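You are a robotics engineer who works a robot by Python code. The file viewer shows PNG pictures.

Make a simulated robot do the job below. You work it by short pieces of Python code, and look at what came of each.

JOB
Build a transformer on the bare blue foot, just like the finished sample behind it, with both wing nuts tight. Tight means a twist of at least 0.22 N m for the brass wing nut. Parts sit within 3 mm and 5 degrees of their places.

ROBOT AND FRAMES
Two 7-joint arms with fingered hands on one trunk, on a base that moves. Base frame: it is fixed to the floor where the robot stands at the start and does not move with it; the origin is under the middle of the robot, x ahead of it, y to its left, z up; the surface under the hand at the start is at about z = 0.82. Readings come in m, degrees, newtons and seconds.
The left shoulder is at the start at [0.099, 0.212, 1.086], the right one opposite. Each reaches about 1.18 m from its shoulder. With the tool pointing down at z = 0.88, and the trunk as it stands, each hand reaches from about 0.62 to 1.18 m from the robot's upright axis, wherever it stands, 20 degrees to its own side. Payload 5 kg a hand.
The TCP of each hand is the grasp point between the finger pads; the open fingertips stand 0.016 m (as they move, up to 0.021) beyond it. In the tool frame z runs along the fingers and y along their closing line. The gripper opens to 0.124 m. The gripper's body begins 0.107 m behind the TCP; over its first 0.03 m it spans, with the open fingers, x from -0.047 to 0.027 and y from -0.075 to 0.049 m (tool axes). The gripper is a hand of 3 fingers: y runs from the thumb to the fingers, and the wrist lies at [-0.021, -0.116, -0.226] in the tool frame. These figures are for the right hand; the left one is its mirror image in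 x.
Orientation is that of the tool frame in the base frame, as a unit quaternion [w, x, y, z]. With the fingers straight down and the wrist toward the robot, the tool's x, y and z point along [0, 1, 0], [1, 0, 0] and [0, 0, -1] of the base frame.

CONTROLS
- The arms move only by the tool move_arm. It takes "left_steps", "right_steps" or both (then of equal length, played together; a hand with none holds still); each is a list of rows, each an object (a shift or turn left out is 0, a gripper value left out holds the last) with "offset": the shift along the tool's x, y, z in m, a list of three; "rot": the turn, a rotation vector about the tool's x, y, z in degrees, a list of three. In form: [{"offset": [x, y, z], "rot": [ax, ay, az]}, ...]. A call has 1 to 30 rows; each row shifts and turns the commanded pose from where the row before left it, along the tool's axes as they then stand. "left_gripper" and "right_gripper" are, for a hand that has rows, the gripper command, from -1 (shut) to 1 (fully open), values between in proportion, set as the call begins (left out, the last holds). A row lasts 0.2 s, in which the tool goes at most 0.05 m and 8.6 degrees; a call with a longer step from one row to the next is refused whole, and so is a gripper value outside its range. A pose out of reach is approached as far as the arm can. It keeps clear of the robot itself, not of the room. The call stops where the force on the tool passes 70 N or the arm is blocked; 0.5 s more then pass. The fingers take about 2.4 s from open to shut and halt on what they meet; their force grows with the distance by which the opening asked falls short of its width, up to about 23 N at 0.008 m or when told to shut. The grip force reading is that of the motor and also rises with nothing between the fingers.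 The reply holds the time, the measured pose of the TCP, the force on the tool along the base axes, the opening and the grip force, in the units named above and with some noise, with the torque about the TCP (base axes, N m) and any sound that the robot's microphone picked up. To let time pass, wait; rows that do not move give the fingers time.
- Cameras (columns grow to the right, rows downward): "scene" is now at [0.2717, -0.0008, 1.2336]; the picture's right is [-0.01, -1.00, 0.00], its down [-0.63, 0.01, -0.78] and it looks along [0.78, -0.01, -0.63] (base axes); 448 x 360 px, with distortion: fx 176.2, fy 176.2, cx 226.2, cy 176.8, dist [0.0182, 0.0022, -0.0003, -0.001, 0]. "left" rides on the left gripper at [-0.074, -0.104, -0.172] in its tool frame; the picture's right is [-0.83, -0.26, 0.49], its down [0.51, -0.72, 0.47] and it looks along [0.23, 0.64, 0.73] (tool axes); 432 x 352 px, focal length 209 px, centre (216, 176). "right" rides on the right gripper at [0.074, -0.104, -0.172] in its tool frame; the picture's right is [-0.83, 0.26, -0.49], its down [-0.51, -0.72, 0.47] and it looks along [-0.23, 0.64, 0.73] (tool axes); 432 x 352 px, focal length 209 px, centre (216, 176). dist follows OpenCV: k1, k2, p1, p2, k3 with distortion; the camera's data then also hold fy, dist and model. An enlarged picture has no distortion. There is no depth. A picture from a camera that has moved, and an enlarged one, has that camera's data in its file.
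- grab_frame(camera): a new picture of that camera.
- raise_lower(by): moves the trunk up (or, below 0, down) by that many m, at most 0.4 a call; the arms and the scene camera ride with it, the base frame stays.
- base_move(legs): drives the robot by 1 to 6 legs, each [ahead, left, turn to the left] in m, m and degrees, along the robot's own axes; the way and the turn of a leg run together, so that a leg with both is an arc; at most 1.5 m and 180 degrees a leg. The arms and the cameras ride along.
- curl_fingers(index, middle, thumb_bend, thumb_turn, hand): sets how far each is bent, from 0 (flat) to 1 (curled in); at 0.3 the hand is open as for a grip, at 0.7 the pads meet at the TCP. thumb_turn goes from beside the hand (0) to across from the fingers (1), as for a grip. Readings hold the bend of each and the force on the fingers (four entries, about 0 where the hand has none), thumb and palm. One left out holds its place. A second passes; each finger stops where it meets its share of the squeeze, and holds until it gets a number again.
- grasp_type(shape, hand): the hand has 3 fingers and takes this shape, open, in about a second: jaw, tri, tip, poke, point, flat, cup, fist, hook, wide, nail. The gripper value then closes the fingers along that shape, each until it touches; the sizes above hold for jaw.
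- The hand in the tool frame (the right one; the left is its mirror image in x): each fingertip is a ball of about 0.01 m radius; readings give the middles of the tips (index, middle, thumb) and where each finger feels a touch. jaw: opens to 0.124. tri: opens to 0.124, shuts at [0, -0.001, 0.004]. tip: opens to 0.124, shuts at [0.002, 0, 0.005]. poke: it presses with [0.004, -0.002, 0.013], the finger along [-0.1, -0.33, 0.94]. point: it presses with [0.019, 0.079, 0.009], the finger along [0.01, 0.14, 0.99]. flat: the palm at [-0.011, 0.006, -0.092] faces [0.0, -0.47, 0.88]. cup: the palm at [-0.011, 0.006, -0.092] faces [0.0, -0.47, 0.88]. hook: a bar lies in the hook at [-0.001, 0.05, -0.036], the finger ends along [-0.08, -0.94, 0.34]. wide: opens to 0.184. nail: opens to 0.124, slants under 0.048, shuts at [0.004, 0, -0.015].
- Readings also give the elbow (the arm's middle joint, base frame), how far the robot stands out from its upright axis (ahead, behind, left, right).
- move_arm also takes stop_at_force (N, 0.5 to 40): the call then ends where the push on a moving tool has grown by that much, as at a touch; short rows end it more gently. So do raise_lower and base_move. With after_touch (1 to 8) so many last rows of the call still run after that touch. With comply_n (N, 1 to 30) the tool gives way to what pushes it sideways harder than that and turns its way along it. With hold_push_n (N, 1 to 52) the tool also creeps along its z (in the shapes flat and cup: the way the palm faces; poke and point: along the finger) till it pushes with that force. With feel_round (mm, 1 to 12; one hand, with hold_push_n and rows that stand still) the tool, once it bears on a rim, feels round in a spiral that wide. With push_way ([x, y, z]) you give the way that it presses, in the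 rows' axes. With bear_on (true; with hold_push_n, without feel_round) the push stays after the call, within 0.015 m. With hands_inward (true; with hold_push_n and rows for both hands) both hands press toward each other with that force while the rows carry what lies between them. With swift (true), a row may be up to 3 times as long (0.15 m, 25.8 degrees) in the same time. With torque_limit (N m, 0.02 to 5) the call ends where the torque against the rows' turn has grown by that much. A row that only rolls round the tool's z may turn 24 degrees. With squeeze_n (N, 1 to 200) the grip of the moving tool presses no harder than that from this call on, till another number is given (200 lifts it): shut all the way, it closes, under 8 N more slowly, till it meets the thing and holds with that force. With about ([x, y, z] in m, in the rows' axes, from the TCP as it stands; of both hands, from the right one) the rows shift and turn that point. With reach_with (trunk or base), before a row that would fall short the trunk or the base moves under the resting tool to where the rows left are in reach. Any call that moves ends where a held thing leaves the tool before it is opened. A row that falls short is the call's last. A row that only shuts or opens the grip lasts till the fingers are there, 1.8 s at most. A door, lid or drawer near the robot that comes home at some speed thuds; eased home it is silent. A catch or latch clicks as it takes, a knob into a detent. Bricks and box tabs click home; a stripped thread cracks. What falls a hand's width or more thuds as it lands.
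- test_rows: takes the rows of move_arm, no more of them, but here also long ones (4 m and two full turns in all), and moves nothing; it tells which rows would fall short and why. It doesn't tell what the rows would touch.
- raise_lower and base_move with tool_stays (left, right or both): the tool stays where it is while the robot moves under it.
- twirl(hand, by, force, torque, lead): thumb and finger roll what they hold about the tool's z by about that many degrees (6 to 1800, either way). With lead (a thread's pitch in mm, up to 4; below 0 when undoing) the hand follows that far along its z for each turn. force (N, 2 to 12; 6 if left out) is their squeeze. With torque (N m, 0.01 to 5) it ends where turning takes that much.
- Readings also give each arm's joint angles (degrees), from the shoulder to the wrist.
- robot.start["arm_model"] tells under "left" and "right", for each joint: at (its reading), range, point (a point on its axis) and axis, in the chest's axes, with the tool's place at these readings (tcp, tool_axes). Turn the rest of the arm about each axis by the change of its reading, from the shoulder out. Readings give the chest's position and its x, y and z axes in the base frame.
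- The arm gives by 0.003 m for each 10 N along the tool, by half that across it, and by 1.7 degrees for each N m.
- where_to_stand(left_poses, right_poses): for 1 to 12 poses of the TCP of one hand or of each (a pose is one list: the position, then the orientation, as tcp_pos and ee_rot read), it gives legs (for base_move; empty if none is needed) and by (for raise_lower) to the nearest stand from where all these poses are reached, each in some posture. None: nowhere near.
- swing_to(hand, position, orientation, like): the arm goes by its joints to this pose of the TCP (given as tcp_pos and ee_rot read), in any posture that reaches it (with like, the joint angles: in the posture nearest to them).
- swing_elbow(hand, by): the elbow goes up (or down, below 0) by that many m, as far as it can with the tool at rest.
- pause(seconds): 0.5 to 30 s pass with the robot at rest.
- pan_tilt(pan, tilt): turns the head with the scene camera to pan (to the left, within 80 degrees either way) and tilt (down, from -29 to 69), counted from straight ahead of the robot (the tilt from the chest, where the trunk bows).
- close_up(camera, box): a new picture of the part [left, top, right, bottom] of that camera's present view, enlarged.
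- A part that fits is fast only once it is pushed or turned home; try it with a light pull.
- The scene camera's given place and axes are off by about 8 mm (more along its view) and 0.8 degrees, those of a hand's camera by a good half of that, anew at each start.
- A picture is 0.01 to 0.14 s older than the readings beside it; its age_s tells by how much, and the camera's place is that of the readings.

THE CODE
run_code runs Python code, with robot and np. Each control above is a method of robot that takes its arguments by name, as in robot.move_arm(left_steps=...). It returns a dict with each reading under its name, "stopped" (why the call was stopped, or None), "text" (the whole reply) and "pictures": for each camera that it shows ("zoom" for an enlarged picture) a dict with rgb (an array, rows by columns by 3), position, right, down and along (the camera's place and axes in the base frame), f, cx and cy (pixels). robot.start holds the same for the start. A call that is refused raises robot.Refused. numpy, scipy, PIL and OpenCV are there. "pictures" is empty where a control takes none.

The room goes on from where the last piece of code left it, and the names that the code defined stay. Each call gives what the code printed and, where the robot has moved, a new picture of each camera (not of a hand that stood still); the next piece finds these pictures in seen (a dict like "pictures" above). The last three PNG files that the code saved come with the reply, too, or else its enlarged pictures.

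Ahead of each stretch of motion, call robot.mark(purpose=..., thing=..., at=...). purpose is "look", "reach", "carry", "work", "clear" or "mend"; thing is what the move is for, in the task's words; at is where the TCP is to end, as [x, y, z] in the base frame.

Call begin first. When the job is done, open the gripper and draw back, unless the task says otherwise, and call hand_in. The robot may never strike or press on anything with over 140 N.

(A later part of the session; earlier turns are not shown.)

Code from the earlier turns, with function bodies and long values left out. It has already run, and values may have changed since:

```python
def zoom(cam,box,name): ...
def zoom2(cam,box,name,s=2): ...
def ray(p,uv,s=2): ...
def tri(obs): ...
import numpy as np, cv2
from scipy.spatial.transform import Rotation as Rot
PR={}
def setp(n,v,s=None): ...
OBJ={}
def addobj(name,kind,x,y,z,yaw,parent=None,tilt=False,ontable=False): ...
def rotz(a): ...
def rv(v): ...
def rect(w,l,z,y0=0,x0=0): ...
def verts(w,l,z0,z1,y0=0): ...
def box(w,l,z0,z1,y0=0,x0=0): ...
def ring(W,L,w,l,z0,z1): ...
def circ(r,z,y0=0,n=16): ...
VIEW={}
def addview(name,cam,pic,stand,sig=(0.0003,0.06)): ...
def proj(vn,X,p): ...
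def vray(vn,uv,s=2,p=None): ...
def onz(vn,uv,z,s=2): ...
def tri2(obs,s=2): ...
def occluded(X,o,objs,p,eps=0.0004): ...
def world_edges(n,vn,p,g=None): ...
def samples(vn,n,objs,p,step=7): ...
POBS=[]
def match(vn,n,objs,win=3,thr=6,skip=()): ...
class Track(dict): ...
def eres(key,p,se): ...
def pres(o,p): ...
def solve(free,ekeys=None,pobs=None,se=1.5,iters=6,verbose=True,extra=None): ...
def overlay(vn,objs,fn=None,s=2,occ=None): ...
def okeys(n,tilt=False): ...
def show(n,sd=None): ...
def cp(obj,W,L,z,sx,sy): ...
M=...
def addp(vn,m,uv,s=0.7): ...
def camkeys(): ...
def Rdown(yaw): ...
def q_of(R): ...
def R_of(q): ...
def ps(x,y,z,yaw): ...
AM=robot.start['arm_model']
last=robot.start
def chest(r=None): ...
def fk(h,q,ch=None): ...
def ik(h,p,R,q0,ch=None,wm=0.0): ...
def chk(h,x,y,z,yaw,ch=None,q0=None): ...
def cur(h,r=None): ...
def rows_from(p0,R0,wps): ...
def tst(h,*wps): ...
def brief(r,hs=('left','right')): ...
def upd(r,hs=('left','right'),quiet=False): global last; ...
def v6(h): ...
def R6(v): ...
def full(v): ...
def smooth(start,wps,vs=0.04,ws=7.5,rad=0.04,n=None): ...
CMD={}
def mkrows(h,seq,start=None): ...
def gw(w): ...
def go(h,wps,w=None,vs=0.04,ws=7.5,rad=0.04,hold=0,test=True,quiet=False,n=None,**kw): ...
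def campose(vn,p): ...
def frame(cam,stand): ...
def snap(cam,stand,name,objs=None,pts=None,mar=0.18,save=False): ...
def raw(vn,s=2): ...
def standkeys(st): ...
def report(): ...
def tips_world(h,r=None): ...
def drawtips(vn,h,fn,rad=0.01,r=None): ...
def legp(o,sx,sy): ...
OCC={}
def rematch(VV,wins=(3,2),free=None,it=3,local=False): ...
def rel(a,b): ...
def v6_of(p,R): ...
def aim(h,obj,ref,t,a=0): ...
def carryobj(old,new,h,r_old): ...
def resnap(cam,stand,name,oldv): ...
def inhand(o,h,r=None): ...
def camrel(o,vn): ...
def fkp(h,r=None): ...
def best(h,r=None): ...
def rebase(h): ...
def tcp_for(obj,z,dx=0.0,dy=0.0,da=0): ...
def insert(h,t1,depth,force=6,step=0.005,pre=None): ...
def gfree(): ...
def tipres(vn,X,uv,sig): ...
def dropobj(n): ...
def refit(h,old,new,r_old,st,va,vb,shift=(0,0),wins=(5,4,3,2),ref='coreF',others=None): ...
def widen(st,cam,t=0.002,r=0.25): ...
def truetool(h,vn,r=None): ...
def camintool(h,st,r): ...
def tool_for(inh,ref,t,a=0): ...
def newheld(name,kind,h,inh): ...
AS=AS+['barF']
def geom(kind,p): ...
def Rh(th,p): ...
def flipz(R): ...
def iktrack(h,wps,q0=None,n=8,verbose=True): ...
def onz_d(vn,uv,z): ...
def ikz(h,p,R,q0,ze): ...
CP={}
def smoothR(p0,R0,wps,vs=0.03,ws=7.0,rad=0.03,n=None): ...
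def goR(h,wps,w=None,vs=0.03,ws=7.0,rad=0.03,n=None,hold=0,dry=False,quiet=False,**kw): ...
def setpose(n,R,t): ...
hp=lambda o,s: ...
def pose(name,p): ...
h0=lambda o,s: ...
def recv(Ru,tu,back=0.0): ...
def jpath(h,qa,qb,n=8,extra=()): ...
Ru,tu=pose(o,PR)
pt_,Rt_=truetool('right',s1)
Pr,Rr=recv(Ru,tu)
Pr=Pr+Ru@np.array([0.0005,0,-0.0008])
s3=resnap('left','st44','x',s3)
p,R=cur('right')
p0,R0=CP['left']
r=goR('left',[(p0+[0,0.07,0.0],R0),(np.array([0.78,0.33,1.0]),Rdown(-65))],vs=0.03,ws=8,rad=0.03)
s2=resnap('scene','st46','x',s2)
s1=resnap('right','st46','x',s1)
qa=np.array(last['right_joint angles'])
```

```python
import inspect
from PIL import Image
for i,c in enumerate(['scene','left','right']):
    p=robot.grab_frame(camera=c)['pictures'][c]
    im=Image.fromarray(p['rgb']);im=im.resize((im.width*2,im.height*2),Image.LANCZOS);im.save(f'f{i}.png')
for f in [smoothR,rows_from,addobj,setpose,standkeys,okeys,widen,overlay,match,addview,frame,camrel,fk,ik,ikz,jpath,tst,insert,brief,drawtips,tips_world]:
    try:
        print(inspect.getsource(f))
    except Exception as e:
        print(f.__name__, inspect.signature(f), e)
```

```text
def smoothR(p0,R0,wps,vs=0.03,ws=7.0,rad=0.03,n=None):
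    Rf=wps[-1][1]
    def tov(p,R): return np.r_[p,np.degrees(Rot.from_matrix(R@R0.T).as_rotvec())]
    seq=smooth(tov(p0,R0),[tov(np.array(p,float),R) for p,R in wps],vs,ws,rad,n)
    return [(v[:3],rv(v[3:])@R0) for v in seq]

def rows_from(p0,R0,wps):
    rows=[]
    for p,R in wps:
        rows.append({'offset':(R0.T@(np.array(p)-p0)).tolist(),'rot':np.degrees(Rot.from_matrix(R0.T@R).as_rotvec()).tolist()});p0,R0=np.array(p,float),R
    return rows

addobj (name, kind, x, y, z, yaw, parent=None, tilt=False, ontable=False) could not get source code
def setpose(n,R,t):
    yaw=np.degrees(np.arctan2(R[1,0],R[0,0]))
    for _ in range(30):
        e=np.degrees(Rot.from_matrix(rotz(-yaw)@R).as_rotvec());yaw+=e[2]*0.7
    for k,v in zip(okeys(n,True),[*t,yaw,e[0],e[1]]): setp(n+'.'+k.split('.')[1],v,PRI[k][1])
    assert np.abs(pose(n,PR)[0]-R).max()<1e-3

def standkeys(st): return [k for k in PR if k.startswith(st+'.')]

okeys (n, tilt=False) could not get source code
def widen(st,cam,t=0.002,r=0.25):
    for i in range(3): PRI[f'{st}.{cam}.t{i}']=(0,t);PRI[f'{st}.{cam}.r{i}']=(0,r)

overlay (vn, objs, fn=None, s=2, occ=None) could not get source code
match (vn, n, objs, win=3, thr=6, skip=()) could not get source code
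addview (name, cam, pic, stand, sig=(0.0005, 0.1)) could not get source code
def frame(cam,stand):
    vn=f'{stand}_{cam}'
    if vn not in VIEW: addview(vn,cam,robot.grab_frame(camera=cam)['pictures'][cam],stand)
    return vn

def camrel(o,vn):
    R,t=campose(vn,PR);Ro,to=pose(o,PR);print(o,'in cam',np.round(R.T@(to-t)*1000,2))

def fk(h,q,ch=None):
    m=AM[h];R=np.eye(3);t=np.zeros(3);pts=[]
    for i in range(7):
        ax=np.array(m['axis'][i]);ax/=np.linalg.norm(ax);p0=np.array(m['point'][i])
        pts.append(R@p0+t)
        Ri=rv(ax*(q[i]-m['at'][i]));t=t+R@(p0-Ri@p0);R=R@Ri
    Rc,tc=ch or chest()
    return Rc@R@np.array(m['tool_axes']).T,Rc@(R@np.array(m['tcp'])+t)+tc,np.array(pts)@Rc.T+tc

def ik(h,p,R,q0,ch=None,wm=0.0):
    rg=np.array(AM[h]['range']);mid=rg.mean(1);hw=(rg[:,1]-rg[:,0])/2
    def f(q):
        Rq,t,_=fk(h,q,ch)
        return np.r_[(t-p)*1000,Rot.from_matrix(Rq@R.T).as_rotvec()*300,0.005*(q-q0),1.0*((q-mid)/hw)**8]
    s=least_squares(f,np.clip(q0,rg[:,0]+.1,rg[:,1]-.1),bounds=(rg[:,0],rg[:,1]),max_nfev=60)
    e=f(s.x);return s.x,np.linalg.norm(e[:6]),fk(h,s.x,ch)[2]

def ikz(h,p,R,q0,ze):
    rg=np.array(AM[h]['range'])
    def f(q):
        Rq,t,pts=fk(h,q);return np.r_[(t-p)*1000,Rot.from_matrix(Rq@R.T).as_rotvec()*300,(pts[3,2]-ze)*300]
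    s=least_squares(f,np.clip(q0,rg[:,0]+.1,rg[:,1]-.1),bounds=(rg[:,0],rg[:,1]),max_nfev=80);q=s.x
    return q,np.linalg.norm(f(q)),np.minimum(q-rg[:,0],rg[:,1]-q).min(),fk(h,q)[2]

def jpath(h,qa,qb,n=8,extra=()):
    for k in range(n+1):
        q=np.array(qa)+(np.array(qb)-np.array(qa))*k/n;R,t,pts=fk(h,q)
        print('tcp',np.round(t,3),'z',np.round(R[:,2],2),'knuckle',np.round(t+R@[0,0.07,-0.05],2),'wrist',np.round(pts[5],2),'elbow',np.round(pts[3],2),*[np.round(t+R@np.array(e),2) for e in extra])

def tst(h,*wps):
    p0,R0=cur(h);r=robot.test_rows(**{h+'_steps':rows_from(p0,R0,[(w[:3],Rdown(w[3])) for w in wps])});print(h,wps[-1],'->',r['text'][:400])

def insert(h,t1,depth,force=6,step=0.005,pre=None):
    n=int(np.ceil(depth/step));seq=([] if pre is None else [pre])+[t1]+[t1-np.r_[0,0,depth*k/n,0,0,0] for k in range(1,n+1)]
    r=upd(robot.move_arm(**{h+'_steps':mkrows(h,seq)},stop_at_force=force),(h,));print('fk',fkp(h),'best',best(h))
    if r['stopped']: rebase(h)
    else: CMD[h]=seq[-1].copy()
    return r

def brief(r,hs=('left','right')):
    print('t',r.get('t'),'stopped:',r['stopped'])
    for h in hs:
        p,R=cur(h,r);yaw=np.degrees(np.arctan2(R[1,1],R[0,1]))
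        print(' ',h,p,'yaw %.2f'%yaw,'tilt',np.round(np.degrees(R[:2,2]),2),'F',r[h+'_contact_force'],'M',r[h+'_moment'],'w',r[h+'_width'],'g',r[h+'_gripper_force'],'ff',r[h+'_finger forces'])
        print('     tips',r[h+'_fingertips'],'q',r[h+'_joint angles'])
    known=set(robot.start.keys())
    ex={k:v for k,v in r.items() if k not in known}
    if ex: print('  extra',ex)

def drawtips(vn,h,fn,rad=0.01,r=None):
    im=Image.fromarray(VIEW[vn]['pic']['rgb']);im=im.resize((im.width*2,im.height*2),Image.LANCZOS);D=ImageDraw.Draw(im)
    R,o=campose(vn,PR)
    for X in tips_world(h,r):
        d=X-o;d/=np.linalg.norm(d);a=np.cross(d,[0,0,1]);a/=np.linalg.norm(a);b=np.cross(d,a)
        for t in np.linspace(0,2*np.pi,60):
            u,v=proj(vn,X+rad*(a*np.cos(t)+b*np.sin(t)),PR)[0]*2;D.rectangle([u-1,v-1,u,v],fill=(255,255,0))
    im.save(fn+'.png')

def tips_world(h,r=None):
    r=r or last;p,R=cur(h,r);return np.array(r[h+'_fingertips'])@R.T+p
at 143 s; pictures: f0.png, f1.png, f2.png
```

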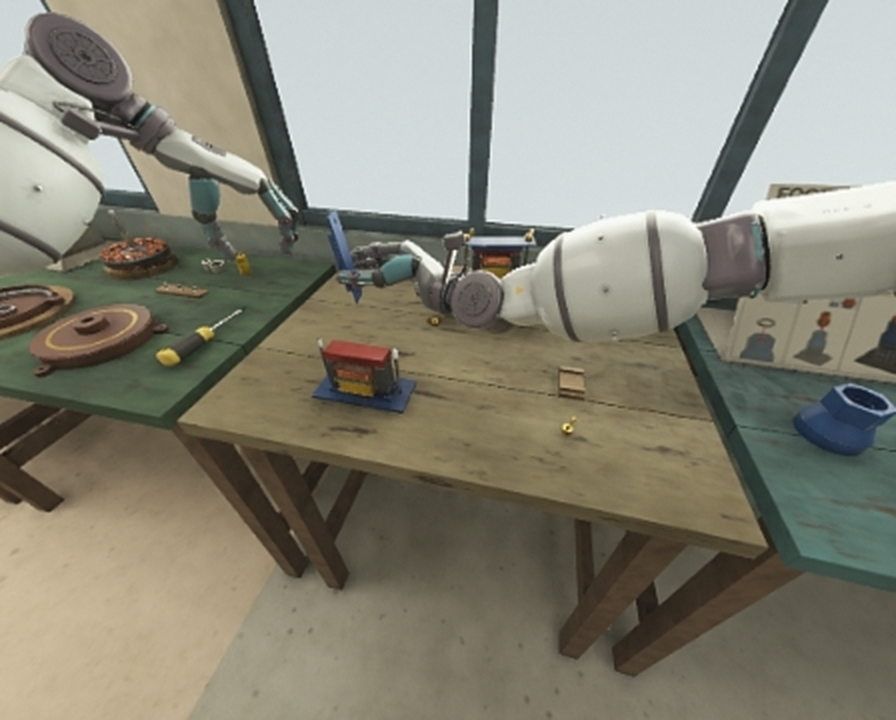

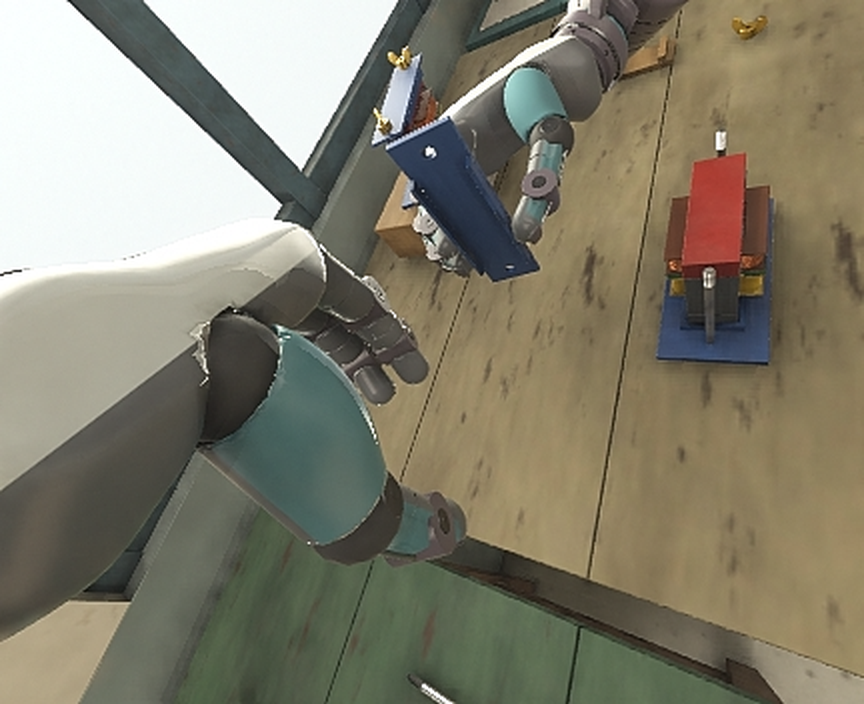

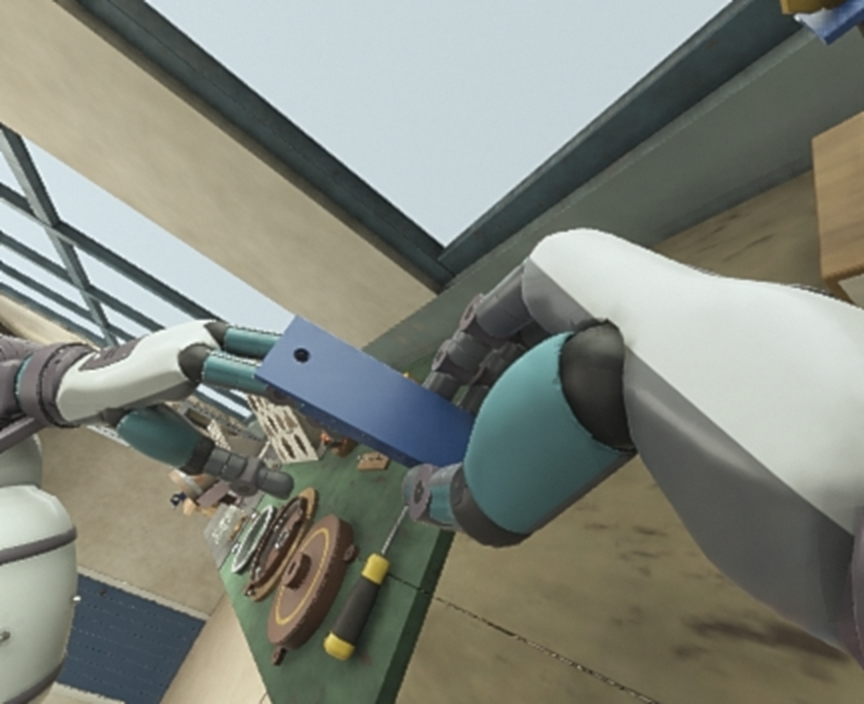

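```python
q0=np.array(last['right_joint angles']);Rn=cur('right')[1]
Rt=rv([-44,0,0])@Rn
q1,e,_=ik('right',np.array([0.74,0.10,1.03]),Rt,np.array([142,35,-99,103,-109,43,-83.]))
print(np.round(q1,1),e)
jpath('right',q0,q1,10,extra=([0.095,0,0.003],[-0.055,0,0.003]))
print(np.round(Rt,2))
print(AM['right']['range'])
# final pose
Rf,tf=pose('foot',PR);print(tf,Rf[:,1])
Rd=Rdown(-13.27);pd=np.array([tf[0],tf[1],0.945])-Rd@np.array([0.020,0.002,0]);print(pd)
q2,e,pts=ik('right',pd,Rd,q1);print(np.round(q2,1),e,np.round(pts[3],2))
jpath('right',q0,q2,10,extra=([0.095,0,0.003],[-0.055,0,0.003]))
```

```text
[ 136.9   35.2  -91.8  103.5 -111.    47.8  -85.8] 6.621041533293583e-05
tcp [0.755 0.176 0.973] z [ 0.01  0.99 -0.1 ] knuckle [0.82 0.13 0.98] wrist [ 0.64 -0.05  0.98] elbow [ 0.45 -0.41  1.15] [0.76 0.19 1.07] [0.75 0.17 0.92]
tcp [0.73  0.19  0.984] z [-0.1   0.99 -0.14] knuckle [0.81 0.15 0.99] wrist [ 0.64 -0.05  1.  ] elbow [ 0.45 -0.42  1.15] [0.73 0.21 1.08] [0.73 0.19 0.93]
tcp [0.709 0.198 0.991] z [-0.19  0.96 -0.19] knuckle [0.79 0.16 1.  ] wrist [ 0.64 -0.04  1.02] elbow [ 0.45 -0.42  1.15] [0.71 0.22 1.08] [0.71 0.19 0.94]
tcp [0.692 0.201 0.995] z [-0.26  0.93 -0.26] knuckle [0.77 0.17 1.01] wrist [ 0.64 -0.04  1.04] elbow [ 0.45 -0.43  1.15] [0.69 0.23 1.09] [0.69 0.19 0.94]
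tcp [0.68  0.199 0.996] z [-0.3   0.89 -0.34] knuckle [0.76 0.17 1.01] wrist [ 0.64 -0.04  1.06] elbow [ 0.44 -0.43  1.16] [0.67 0.23 1.08] [0.68 0.18 0.94]
tcp [0.676 0.192 0.996] z [-0.31  0.85 -0.42] knuckle [0.76 0.17 1.01] wrist [ 0.64 -0.04  1.08] elbow [ 0.44 -0.43  1.16] [0.67 0.23 1.08] [0.68 0.17 0.95]
tcp [0.677 0.182 0.997] z [-0.29  0.81 -0.5 ] knuckle [0.76 0.16 1.02] wrist [ 0.63 -0.05  1.1 ] elbow [ 0.44 -0.44  1.16] [0.67 0.23 1.08] [0.68 0.16 0.95]
tcp [0.685 0.167 0.999] z [-0.25  0.77 -0.59] knuckle [0.77 0.15 1.02] wrist [ 0.63 -0.05  1.12] elbow [ 0.44 -0.44  1.16] [0.68 0.22 1.07] [0.69 0.14 0.95]
tcp [0.699 0.148 1.004] z [-0.19  0.73 -0.66] knuckle [0.78 0.12 1.03] wrist [ 0.63 -0.05  1.15] elbow [ 0.43 -0.45  1.16] [0.69 0.21 1.07] [0.7  0.11 0.96]
tcp [0.718 0.126 1.014] z [-0.1   0.69 -0.72] knuckle [0.79 0.1  1.05] wrist [ 0.63 -0.06  1.17] elbow [ 0.43 -0.45  1.16] [0.71 0.2  1.08] [0.72 0.09 0.97]
tcp [0.74 0.1  1.03] z [ 0.01  0.64 -0.77] knuckle [0.81 0.07 1.07] wrist [ 0.62 -0.06  1.19] elbow [ 0.43 -0.46  1.17] [0.74 0.17 1.09] [0.74 0.06 0.99]
[[ 0.    1.    0.01]
 [ 0.77 -0.01  0.64]
 [ 0.64  0.   -0.77]]
[[-66.0, 170.0], [-23.0, 147.0], [-147.0, 147.0], [2.0, 144.0], [-164.0, 164.0], [-115.0, 115.0], [-172.0, 172.0]]
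[0.6155 0.1477 0.8214] [0.2296 0.9733 0.    ]
[0.609  0.1286 0.945 ]
[ 145.7   15.2 -100.   109.8 -109.1   90.3  -71.9] 0.0007126104424576368 [ 0.47 -0.3   1.24]
tcp [0.755 0.176 0.973] z [ 0.01  0.99 -0.1 ] knuckle [0.82 0.13 0.98] wrist [ 0.64 -0.05  0.98] elbow [ 0.45 -0.41  1.15] [0.76 0.19 1.07] [0.75 0.17 0.92]
tcp [0.702 0.215 0.967] z [-0.19  0.96 -0.19] knuckle [0.78 0.18 0.97] wrist [ 0.63 -0.03  1.  ] elbow [ 0.46 -0.4   1.16] [0.7  0.24 1.06] [0.7  0.21 0.91]
tcp [0.652 0.239 0.955] z [-0.34  0.89 -0.29] knuckle [0.73 0.22 0.96] wrist [ 0.62 -0.01  1.02] elbow [ 0.46 -0.39  1.17] [0.66 0.27 1.04] [0.65 0.22 0.9 ]
tcp [0.609 0.248 0.938] z [-0.45  0.79 -0.41] knuckle [0.69 0.24 0.94] wrist [0.61 0.02 1.04] elbow [ 0.46 -0.38  1.18] [0.61 0.3  1.02] [0.61 0.22 0.89]
tcp [0.578 0.247 0.919] z [-0.51  0.68 -0.53] knuckle [0.66 0.24 0.92] wrist [0.59 0.04 1.06] elbow [ 0.47 -0.37  1.19] [0.58 0.31 0.99] [0.58 0.21 0.87]
tcp [0.559 0.235 0.903] z [-0.53  0.55 -0.65] knuckle [0.64 0.23 0.91] wrist [0.58 0.05 1.08] elbow [ 0.47 -0.36  1.19] [0.56 0.31 0.96] [0.56 0.2  0.86]
tcp [0.552 0.218 0.891] z [-0.5   0.42 -0.76] knuckle [0.64 0.22 0.9 ] wrist [0.56 0.07 1.1 ] elbow [ 0.47 -0.35  1.2 ] [0.55 0.3  0.94] [0.55 0.17 0.86]
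tcp [0.557 0.196 0.888] z [-0.42  0.3  -0.85] knuckle [0.64 0.19 0.9 ] wrist [0.55 0.09 1.12] elbow [ 0.47 -0.34  1.21] [0.55 0.29 0.92] [0.56 0.15 0.87]
tcp [0.571 0.173 0.895] z [-0.31  0.19 -0.93] knuckle [0.65 0.17 0.92] wrist [0.53 0.11 1.14] elbow [ 0.47 -0.32  1.22] [0.57 0.27 0.91] [0.57 0.12 0.88]
tcp [0.59  0.15  0.914] z [-0.17  0.09 -0.98] knuckle [0.67 0.14 0.95] wrist [0.51 0.12 1.15] elbow [ 0.47 -0.31  1.23] [0.6  0.24 0.92] [0.58 0.1  0.91]
tcp [0.609 0.129 0.945] z [ 0.  0. -1.] knuckle [0.68 0.11 1.  ] wrist [0.49 0.13 1.17] elbow [ 0.47 -0.3   1.24] [0.63 0.22 0.94] [0.6  0.08 0.94]
at 143 s; pictures: none, as the robot has not moved
```

```python
robot.mark(purpose='carry',thing='blue strap',at=[0.609,0.129,0.935])
r_a=last
r=upd(robot.swing_to(hand='right',position=[0.74,0.10,1.03],orientation=list(map(float,q_of(Rt))),like=[142,35,-99,103,-109,43,-83]),('right',))
print(r['text'][:300])
v=resnap('right','st47','x',s1);raw(v)
print(v)
```

```text
t 145.8 stopped: None
  right [0.7404 0.0999 1.0293] yaw -0.41 tilt [ 0.21 36.9 ] F [-0.2, -0.1, -2.5] M [-0.02, 0.01, 0.01] w 0.0376 g 19.9 ff [10.9, 5.8, 0.1, 0.0, 16.7, 0.1]
     tips [[0.0086, 0.0286, 0.0051], [-0.0162, 0.0291, 0.0041], [-0.0013, -0.026, 0.0017]] q [139.6, 35.1, -95.9, 103.3, -109.8, 44.9, -84.7]
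  extra {'right_touch': [[0.0078, 0.0226, 0.0049], [-0.0158, 0.0227, 0.0042], [0.0003, -0.0182, 0.0034]]}
t: 145.8
left_tcp_pos: [0.7761, 0.3296, 1.0011]
left_ee_rot: [0.0, 0.976, 0.22, 0.003]
left_contact_force: [0.2, 0.7, -0.1]
left_moment: [0.0, -0.02, 0.02]
left_width: 0.0632
left_gripper_force: 0.1
left_shape: jaw
left_bend: [0.49, 0.49, 0.49, 1.0]
left_finger forces: [0.0, 0.1, 0.0, 0.1, 0.1, 0.1]
st47_r_x
at 146 s; pictures: scene, right, st47_r_x.png
```

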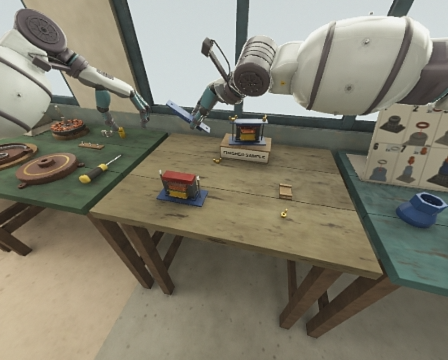

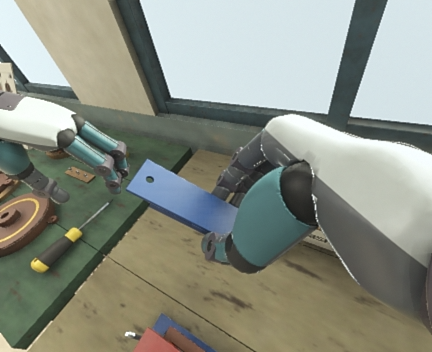

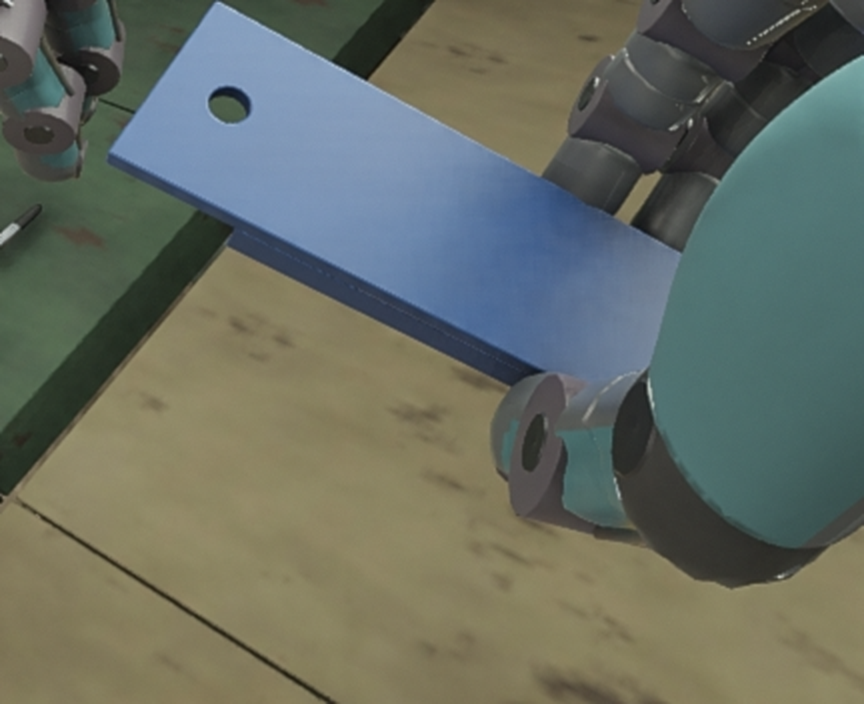

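```python
CP['right']=(best('right'),cur('right')[1])
Rd=Rdown(-13.27)
Rm=Rot.from_matrix(np.array([CP['right'][1],Rd]))
from scipy.spatial.transform import Slerp
Rmid=Slerp([0,1],Rm)(0.85).as_matrix()
wps=[([0.625,0.125,0.985],Rmid),([0.609,0.1286,0.936],Rd)]
seq=goR('right',wps,vs=0.02,ws=5,dry=True)
for p,R in seq: print(np.round(p,3),np.round(p+R@[-0.055,0,0.004],3),np.round(p+R@[0.095,0,0.004],3))
r=goR('right',wps,vs=0.02,ws=5,hold=1)
```

```text
[0.736 0.1   1.027] [0.735 0.06  0.989] [0.737 0.177 1.083]
[0.725 0.103 1.023] [0.724 0.06  0.987] [0.728 0.182 1.075]
[0.71  0.106 1.017] [0.707 0.061 0.985] [0.715 0.189 1.063]
[0.695 0.109 1.011] [0.69  0.062 0.983] [0.703 0.196 1.05 ]
[0.679 0.113 1.005] [0.674 0.064 0.981] [0.69  0.202 1.037]
[0.664 0.116 1.   ] [0.657 0.066 0.979] [0.677 0.207 1.025]
[0.649 0.12  0.994] [0.64  0.068 0.978] [0.664 0.212 1.011]
[0.634 0.123 0.986] [0.624 0.07  0.973] [0.651 0.216 0.996]
[0.622 0.126 0.971] [0.611 0.072 0.963] [0.641 0.219 0.975]
[0.615 0.127 0.954] [0.603 0.074 0.948] [0.636 0.22  0.954]
[0.611 0.128 0.942] [0.599 0.075 0.937] [0.632 0.221 0.939]
[0.609 0.129 0.936] [0.596 0.075 0.932] [0.631 0.221 0.932]
t 148.8 stopped: None
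  right [0.6088 0.1305 0.9365] yaw -13.32 tilt [ 0.16 -0.02] F [0.3, -0.7, -2.6] M [-0.03, 0.0, 0.0] w 0.0371 g 20.2 ff [11.0, 5.6, 0.1, 0.0, 16.5, 0.0]
     tips [[0.0076, 0.0288, 0.0056], [-0.0162, 0.0291, 0.0041], [-0.0013, -0.026, 0.0017]] q [151.0, 13.5, -106.6, 110.0, -106.2, 84.1, -69.3]
  extra {'right_touch': [[0.0075, 0.0225, 0.0046], [-0.015, 0.0222, 0.0041], [-0.0006, -0.0172, 0.0028]], "right joints allow a turn about the tool's z of": [280.0, -80.0]}
  cmd-meas [ 0.2 -1.6  0.7] [0.02 0.16 0.05] elbow [0.4551, -0.2911, 1.2804]
at 149 s; pictures: scene, right
```

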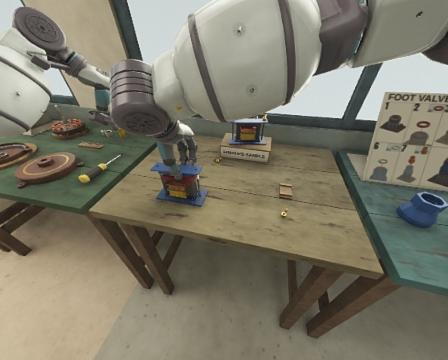

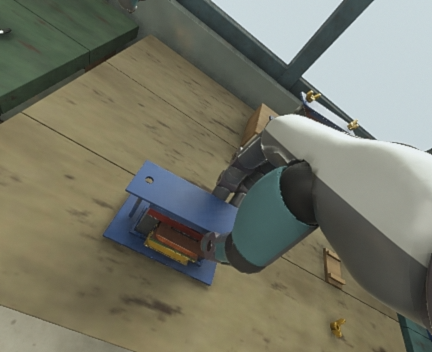

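```python
r_h=last
inh=(np.array([[0,1,0],[1,0,0],[0,0,-1.]]),np.array([0.020,0.002,0.0118]))
newheld('s48','strap','right',inh);rel('s48','foot')
a=snap('right','st48','s',objs=['s48','foot'],mar=0.08)
b=snap('scene','st48','s',objs=['s48','foot'],mar=0.1)
c=snap('left','st48','s',objs=['s48','foot'],mar=0.1)
for v in (a,b,c): OCC[v]=['s48']+AS
overlay(a,OCC[a],'o0');overlay(b,OCC[a],'o1');overlay(c,OCC[a],'o2')
```

```text
s48 in foot [ -0.47   1.47 102.1 ] rot [ 0.02 -0.16 -0.05]
at 149 s; pictures: o0.png, o1.png, o2.png
```

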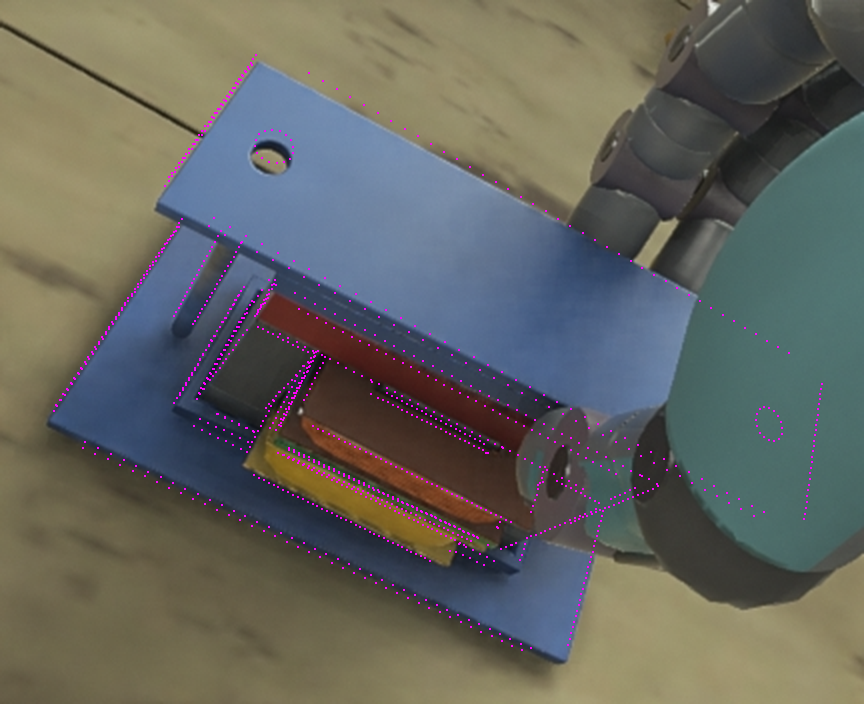

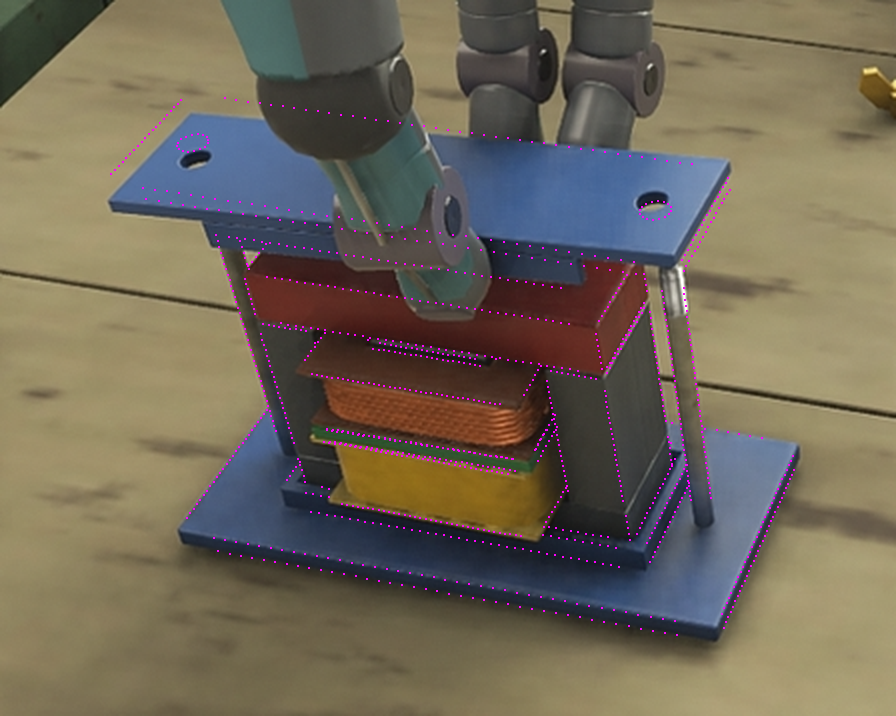

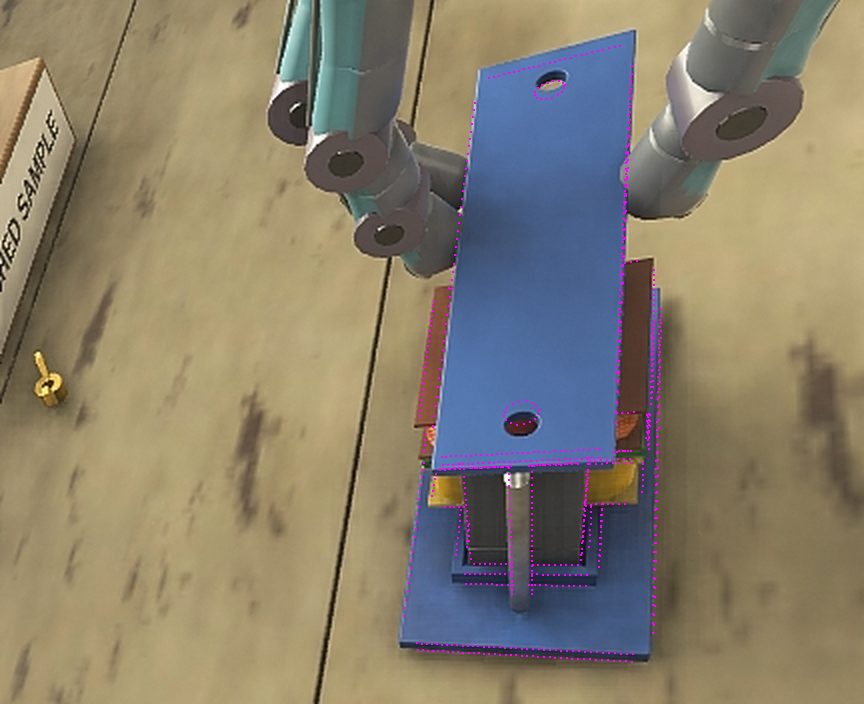

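```python
print({k:round(v,4) for k,v in PR.items() if '.' not in k})
for k in ['strap_fl','strap_hf','studL','studR','foot_nl','foot_nr','foot_fl','foot_fr']: print(k,M[k][0],np.round(M[k][1](PR),4))
print([ (o[0],o[1],np.round(o[2](PR),4),o[3]) for o in POBS if OBJ.get(o[1],{}).get('kind')=='strap'][-8:])
```

```text
{'zt': 0.8214, 'fw': 0.0715, 'fl': 0.1557, 'fh': 0.0055, 'rw': 0.0415, 'rl': 0.1058, 'rh': 0.0074, 'iw': 0.0355, 'il': 0.0979, 'sy': 0.0621, 'sh': 0.0968, 'sr': 0.0027, 'T': 0.0316, 'L': 0.0957, 'H': 0.0621, 'leg': 0.0156, 'mid': 0.0316, 'yoke': 0.0152, 'bh': 0.0156, 'yW': 0.06, 'yL': 0.0601, 'yw': 0.0346, 'yl': 0.0348, 'yh': 0.0228, 'cW': 0.06, 'cL': 0.0597, 'cw': 0.035, 'cl': 0.0352, 'ch': 0.0189, 'ft': 0.0012, 'gW': 0.06, 'gL': 0.0599, 'gw': 0.0347, 'gl': 0.0348, 'gh': 0.0042, 'pw': 0.0398, 'pl': 0.1499, 'pt': 0.0036, 'lh': 0.0081, 'll': 0.1026, 'lt': 0.0027, 'hr': 0.0039, 'nr': 0.007, 'nh': 0.01, 'ni': 0.003, 'wr': 0.017, 'wh': 0.021, 'wt': 0.003, 'lo': 0.0395}
strap_fl strap [-0.0199  0.0749  0.0117]
strap_hf strap [0.     0.0621 0.0117]
studL foot [0.     0.0621 0.0968]
studR foot [ 0.     -0.0621  0.0968]
foot_nl foot [-0.0358  0.0778  0.0055]
foot_nr foot [-0.0358 -0.0778  0.0055]
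foot_fl foot [0.0358 0.0778 0.0055]
foot_fr foot [ 0.0358 -0.0778  0.0055]
[('s_sample2', 'Sstrap', array([0.    , 0.0621, 0.0217]), (131, 126)), ('l_sample', 'Sstrap', array([0.    , 0.0621, 0.0217]), (368, 371)), ('r_sample', 'Sstrap', array([0.    , 0.0621, 0.0217]), (252, 112)), ('s_sample2', 'Sstrap', array([-0.0199, -0.0749,  0.0117]), (822, 222)), ('r_sample', 'Sstrap', array([-0.0199, -0.0749,  0.0117]), (629, 445)), ('r_sample', 'Sstrap', array([ 0.0199, -0.0749,  0.0117]), (686, 377)), ('l_sample', 'Sstrap', array([0.0199, 0.0749, 0.0117]), (285, 399)), ('st22_r_S', 'Sstrap', array([-0.0199, -0.0749,  0.0117]), (634, 108))]
at 149 s; pictures: none, as the robot has not moved
```

```python
def sc(o,sx,sy): return cp(o,'pw','pl',['lh','pt'],sx,sy)
def sh_(o,sy): return (o,(lambda p:(0,sy*p['sy'],p['lh']+p['pt'])))
for m,uv in [(sc('s48',1,1),(258,63)),(sc('s48',-1,1),(157,203)),(sh_('s48',1),(270,157))]: addp(a,m,uv,1.0)
for m,uv in [(sc('s48',1,1),(191,115)),(sc('s48',-1,1),(111,202)),(sh_('s48',1),(196,159)),(sh_('s48',-1),(652,202)),(sc('s48',1,-1),(730,161)),(sc('s48',-1,-1),(675,256))]: addp(b,m,uv,1.0)
for m,uv in [(sc('s48',1,1),(435,466)),(sc('s48',-1,1),(614,461)),(sh_('s48',1),(521,423)),(sh_('s48',-1),(552,80)),(sc('s48',1,-1),(478,70)),(sc('s48',-1,-1),(635,30))]: addp(c,m,uv,1.0)
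VIEW[a]['masks']=[[(864,100),(740,190),(690,300),(660,400),(560,400),(510,450),(520,530),(600,565),(864,704)],[(560,230),(690,0),(864,0),(700,300)]]
VIEW[b]['masks']=[[(215,0),(410,0),(470,180),(500,270),(480,330),(400,330),(330,250),(320,160),(250,110)],[(455,0),(670,0),(640,155),(465,142)]]
VIEW[c]['masks']=[[(615,160),(864,0),(864,100),(700,225),(620,225)],[(260,0),(420,0),(468,150),(458,285),(350,260)]]
fr=okeys('s48',True)+standkeys('st48')
solve(fr,ekeys=[],pobs=[o for o in POBS if o[0] in (a,b,c)],iters=4)
rel('s48','foot')
rematch({v:OCC[v] for v in (a,b,c)},(5,4,3,2),free=fr,local=True)
rel('s48','foot');inhand('s48','right')
overlay(a,OCC[a],'o0');overlay(b,OCC[a],'o1');overlay(c,OCC[a],'o2')
print({k:round(PR[k],4) for k in standkeys('st48')})
```

```text
pt rms 0.6082864810837486
s48 in foot [ -0.58   0.49 101.22] rot [-3.59  0.39 -0.05]
edge med px 0.4341452659565821 n 1517
pt rms 0.7081157292940384
edge med px 0.32567031331447704 n 1497
pt rms 0.7390023886869977
edge med px 0.3142351880889055 n 1481
pt rms 0.7452216245069887
edge med px 0.2953423718761737 n 1466
pt rms 0.7447560218641914
s48 in foot [ -1.44   0.95 101.39] rot [-3.62  0.61 -0.12]
s48 in tool [19.19  1.12 13.67]
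{'st48.right.t0': -0.0005, 'st48.right.r0': 0.0045, 'st48.right.t1': 0.0005, 'st48.right.r1': -0.1006, 'st48.right.t2': 0.0002, 'st48.right.r2': -0.0173, 'st48.scene.t0': -0.0002, 'st48.scene.r0': -0.0181, 'st48.scene.t1': -0.0, 'st48.scene.r1': 0.0182, 'st48.scene.t2': 0.0, 'st48.scene.r2': 0.0114, 'st48.left.t0': 0.0003, 'st48.left.r0': -0.054, 'st48.left.t1': 0.0002, 'st48.left.r1': 0.0663, 'st48.left.t2': -0.0001, 'st48.left.r2': -0.0304}
at 149 s; pictures: o0.png, o1.png, o2.png
```

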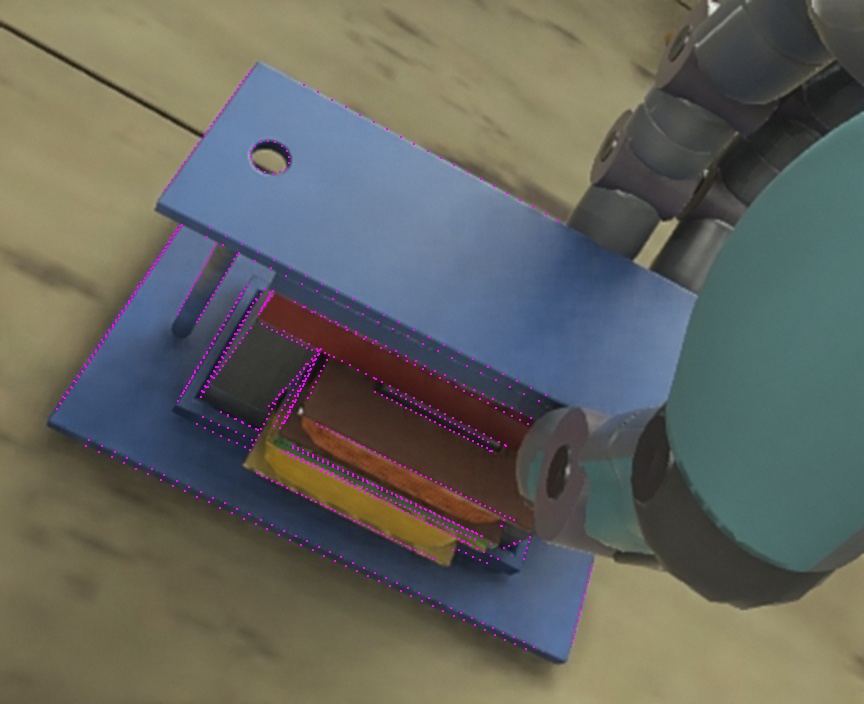

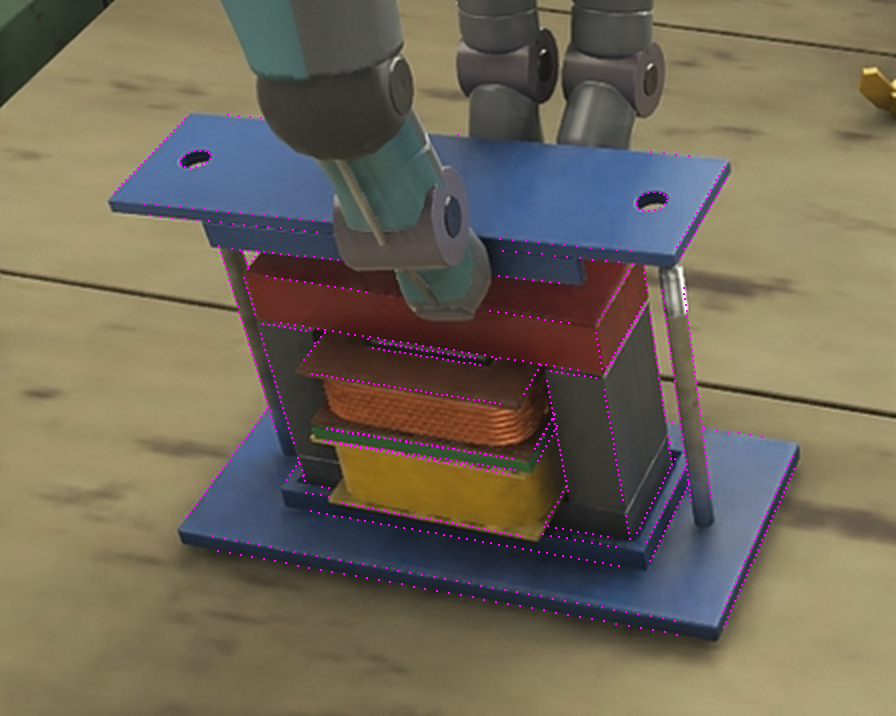

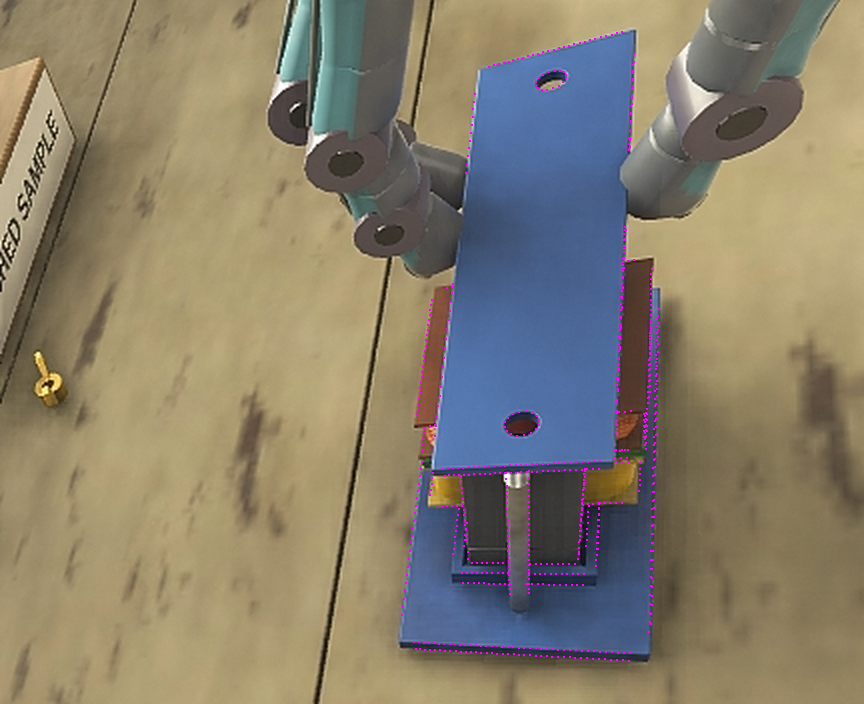

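```python
CMD['right']=v6_of(*CP['right'])
t1=aim('right','s48','foot',[0.0002,0,0.0925]);print(t1,CMD['right'])
r_old=last
robot.mark(purpose='carry',thing='blue strap',at=[float(t1[0]),float(t1[1]),float(t1[2]-0.014)])
go('right',[t1],n=4,hold=1)
def refit3(h,old,new,r_old,st,vs,shifts,ref='foot',oth=None,wins=(4,3,2)):
    carryobj(old,new,h,r_old);oth=oth or AS
    out=[]
    for v,s in zip(vs,shifts):
        x=resnap(VIEW[v]['cam'],st,'x',v)
        VIEW[x]['masks']=[[(px+s[0],py+s[1]) for px,py in m] for m in VIEW[v].get('masks',[])]
        OCC[x]=[new]+oth;out.append(x)
    rematch({x:oth for x in out},(6,4),free=standkeys(st),local=True)
    a=out[0];va=vs[0]
    Rc0,tc0=campose(va,PR);Rc1,tc1=campose(a,PR);Ro,to=pose(old,PR);Q=Rc1@Rc0.T
    setpose(new,Q@Ro,tc1+Q@(to-tc0));rel(new,ref)
    rematch({x:OCC[x] for x in out},wins,free=okeys(new,True)+standkeys(st),local=True)
    rel(new,ref)
    for i,x in enumerate(out): overlay(x,OCC[x],f'o{i}')
    return out
print(VIEW[a].keys())
V3=refit3('right','s48','s49',r_old,'st49',[a,b,c],[(0,0),(0,30),(0,20)])
```

```text
[  0.6101   0.1265   0.9257 -13.145    3.3823  -1.4216] [  0.609    0.1286   0.936  -13.27    -0.      -0.    ]
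t 149.9 stopped: None
  right [0.6105 0.1275 0.9262] yaw -13.19 tilt [1.59 3.16] F [0.9, -0.6, -1.4] M [-0.04, 0.0, 0.02] w 0.0371 g 19.9 ff [10.9, 5.6, 0.0, 0.0, 16.5, 0.1]
     tips [[0.0076, 0.0288, 0.0056], [-0.0162, 0.0291, 0.0041], [-0.0013, -0.026, 0.0017]] q [149.9, 15.2, -106.9, 112.0, -109.4, 82.0, -66.4]
  extra {'right_touch': [[0.008, 0.0223, 0.0054], [-0.016, 0.0225, 0.0041], [-0.0004, -0.0183, 0.0029]], "right joints allow a turn about the tool's z of": [280.0, -80.0]}
  cmd-meas mm [-0.4 -1.  -0.5] [0.04 0.22 0.17]
dict_keys(['cam', 'pic', 'stand', 'masks', 'sm'])
edge med px 0.5532278514801596 n 1062
edge med px 0.3972069043032725 n 1038
s49 in foot [ 0.6  -0.21 94.4 ] rot [-0.28  0.05 -0.13]
edge med px 0.35107651299602516 n 1440
edge med px 0.3098066397332311 n 1435
edge med px 0.3033239626773848 n 1427
s49 in foot [ 0.83  0.19 93.75] rot [-0.19  0.17 -0.2 ]
at 150 s; pictures: scene, right, o0.png, o1.png, o2.png
```

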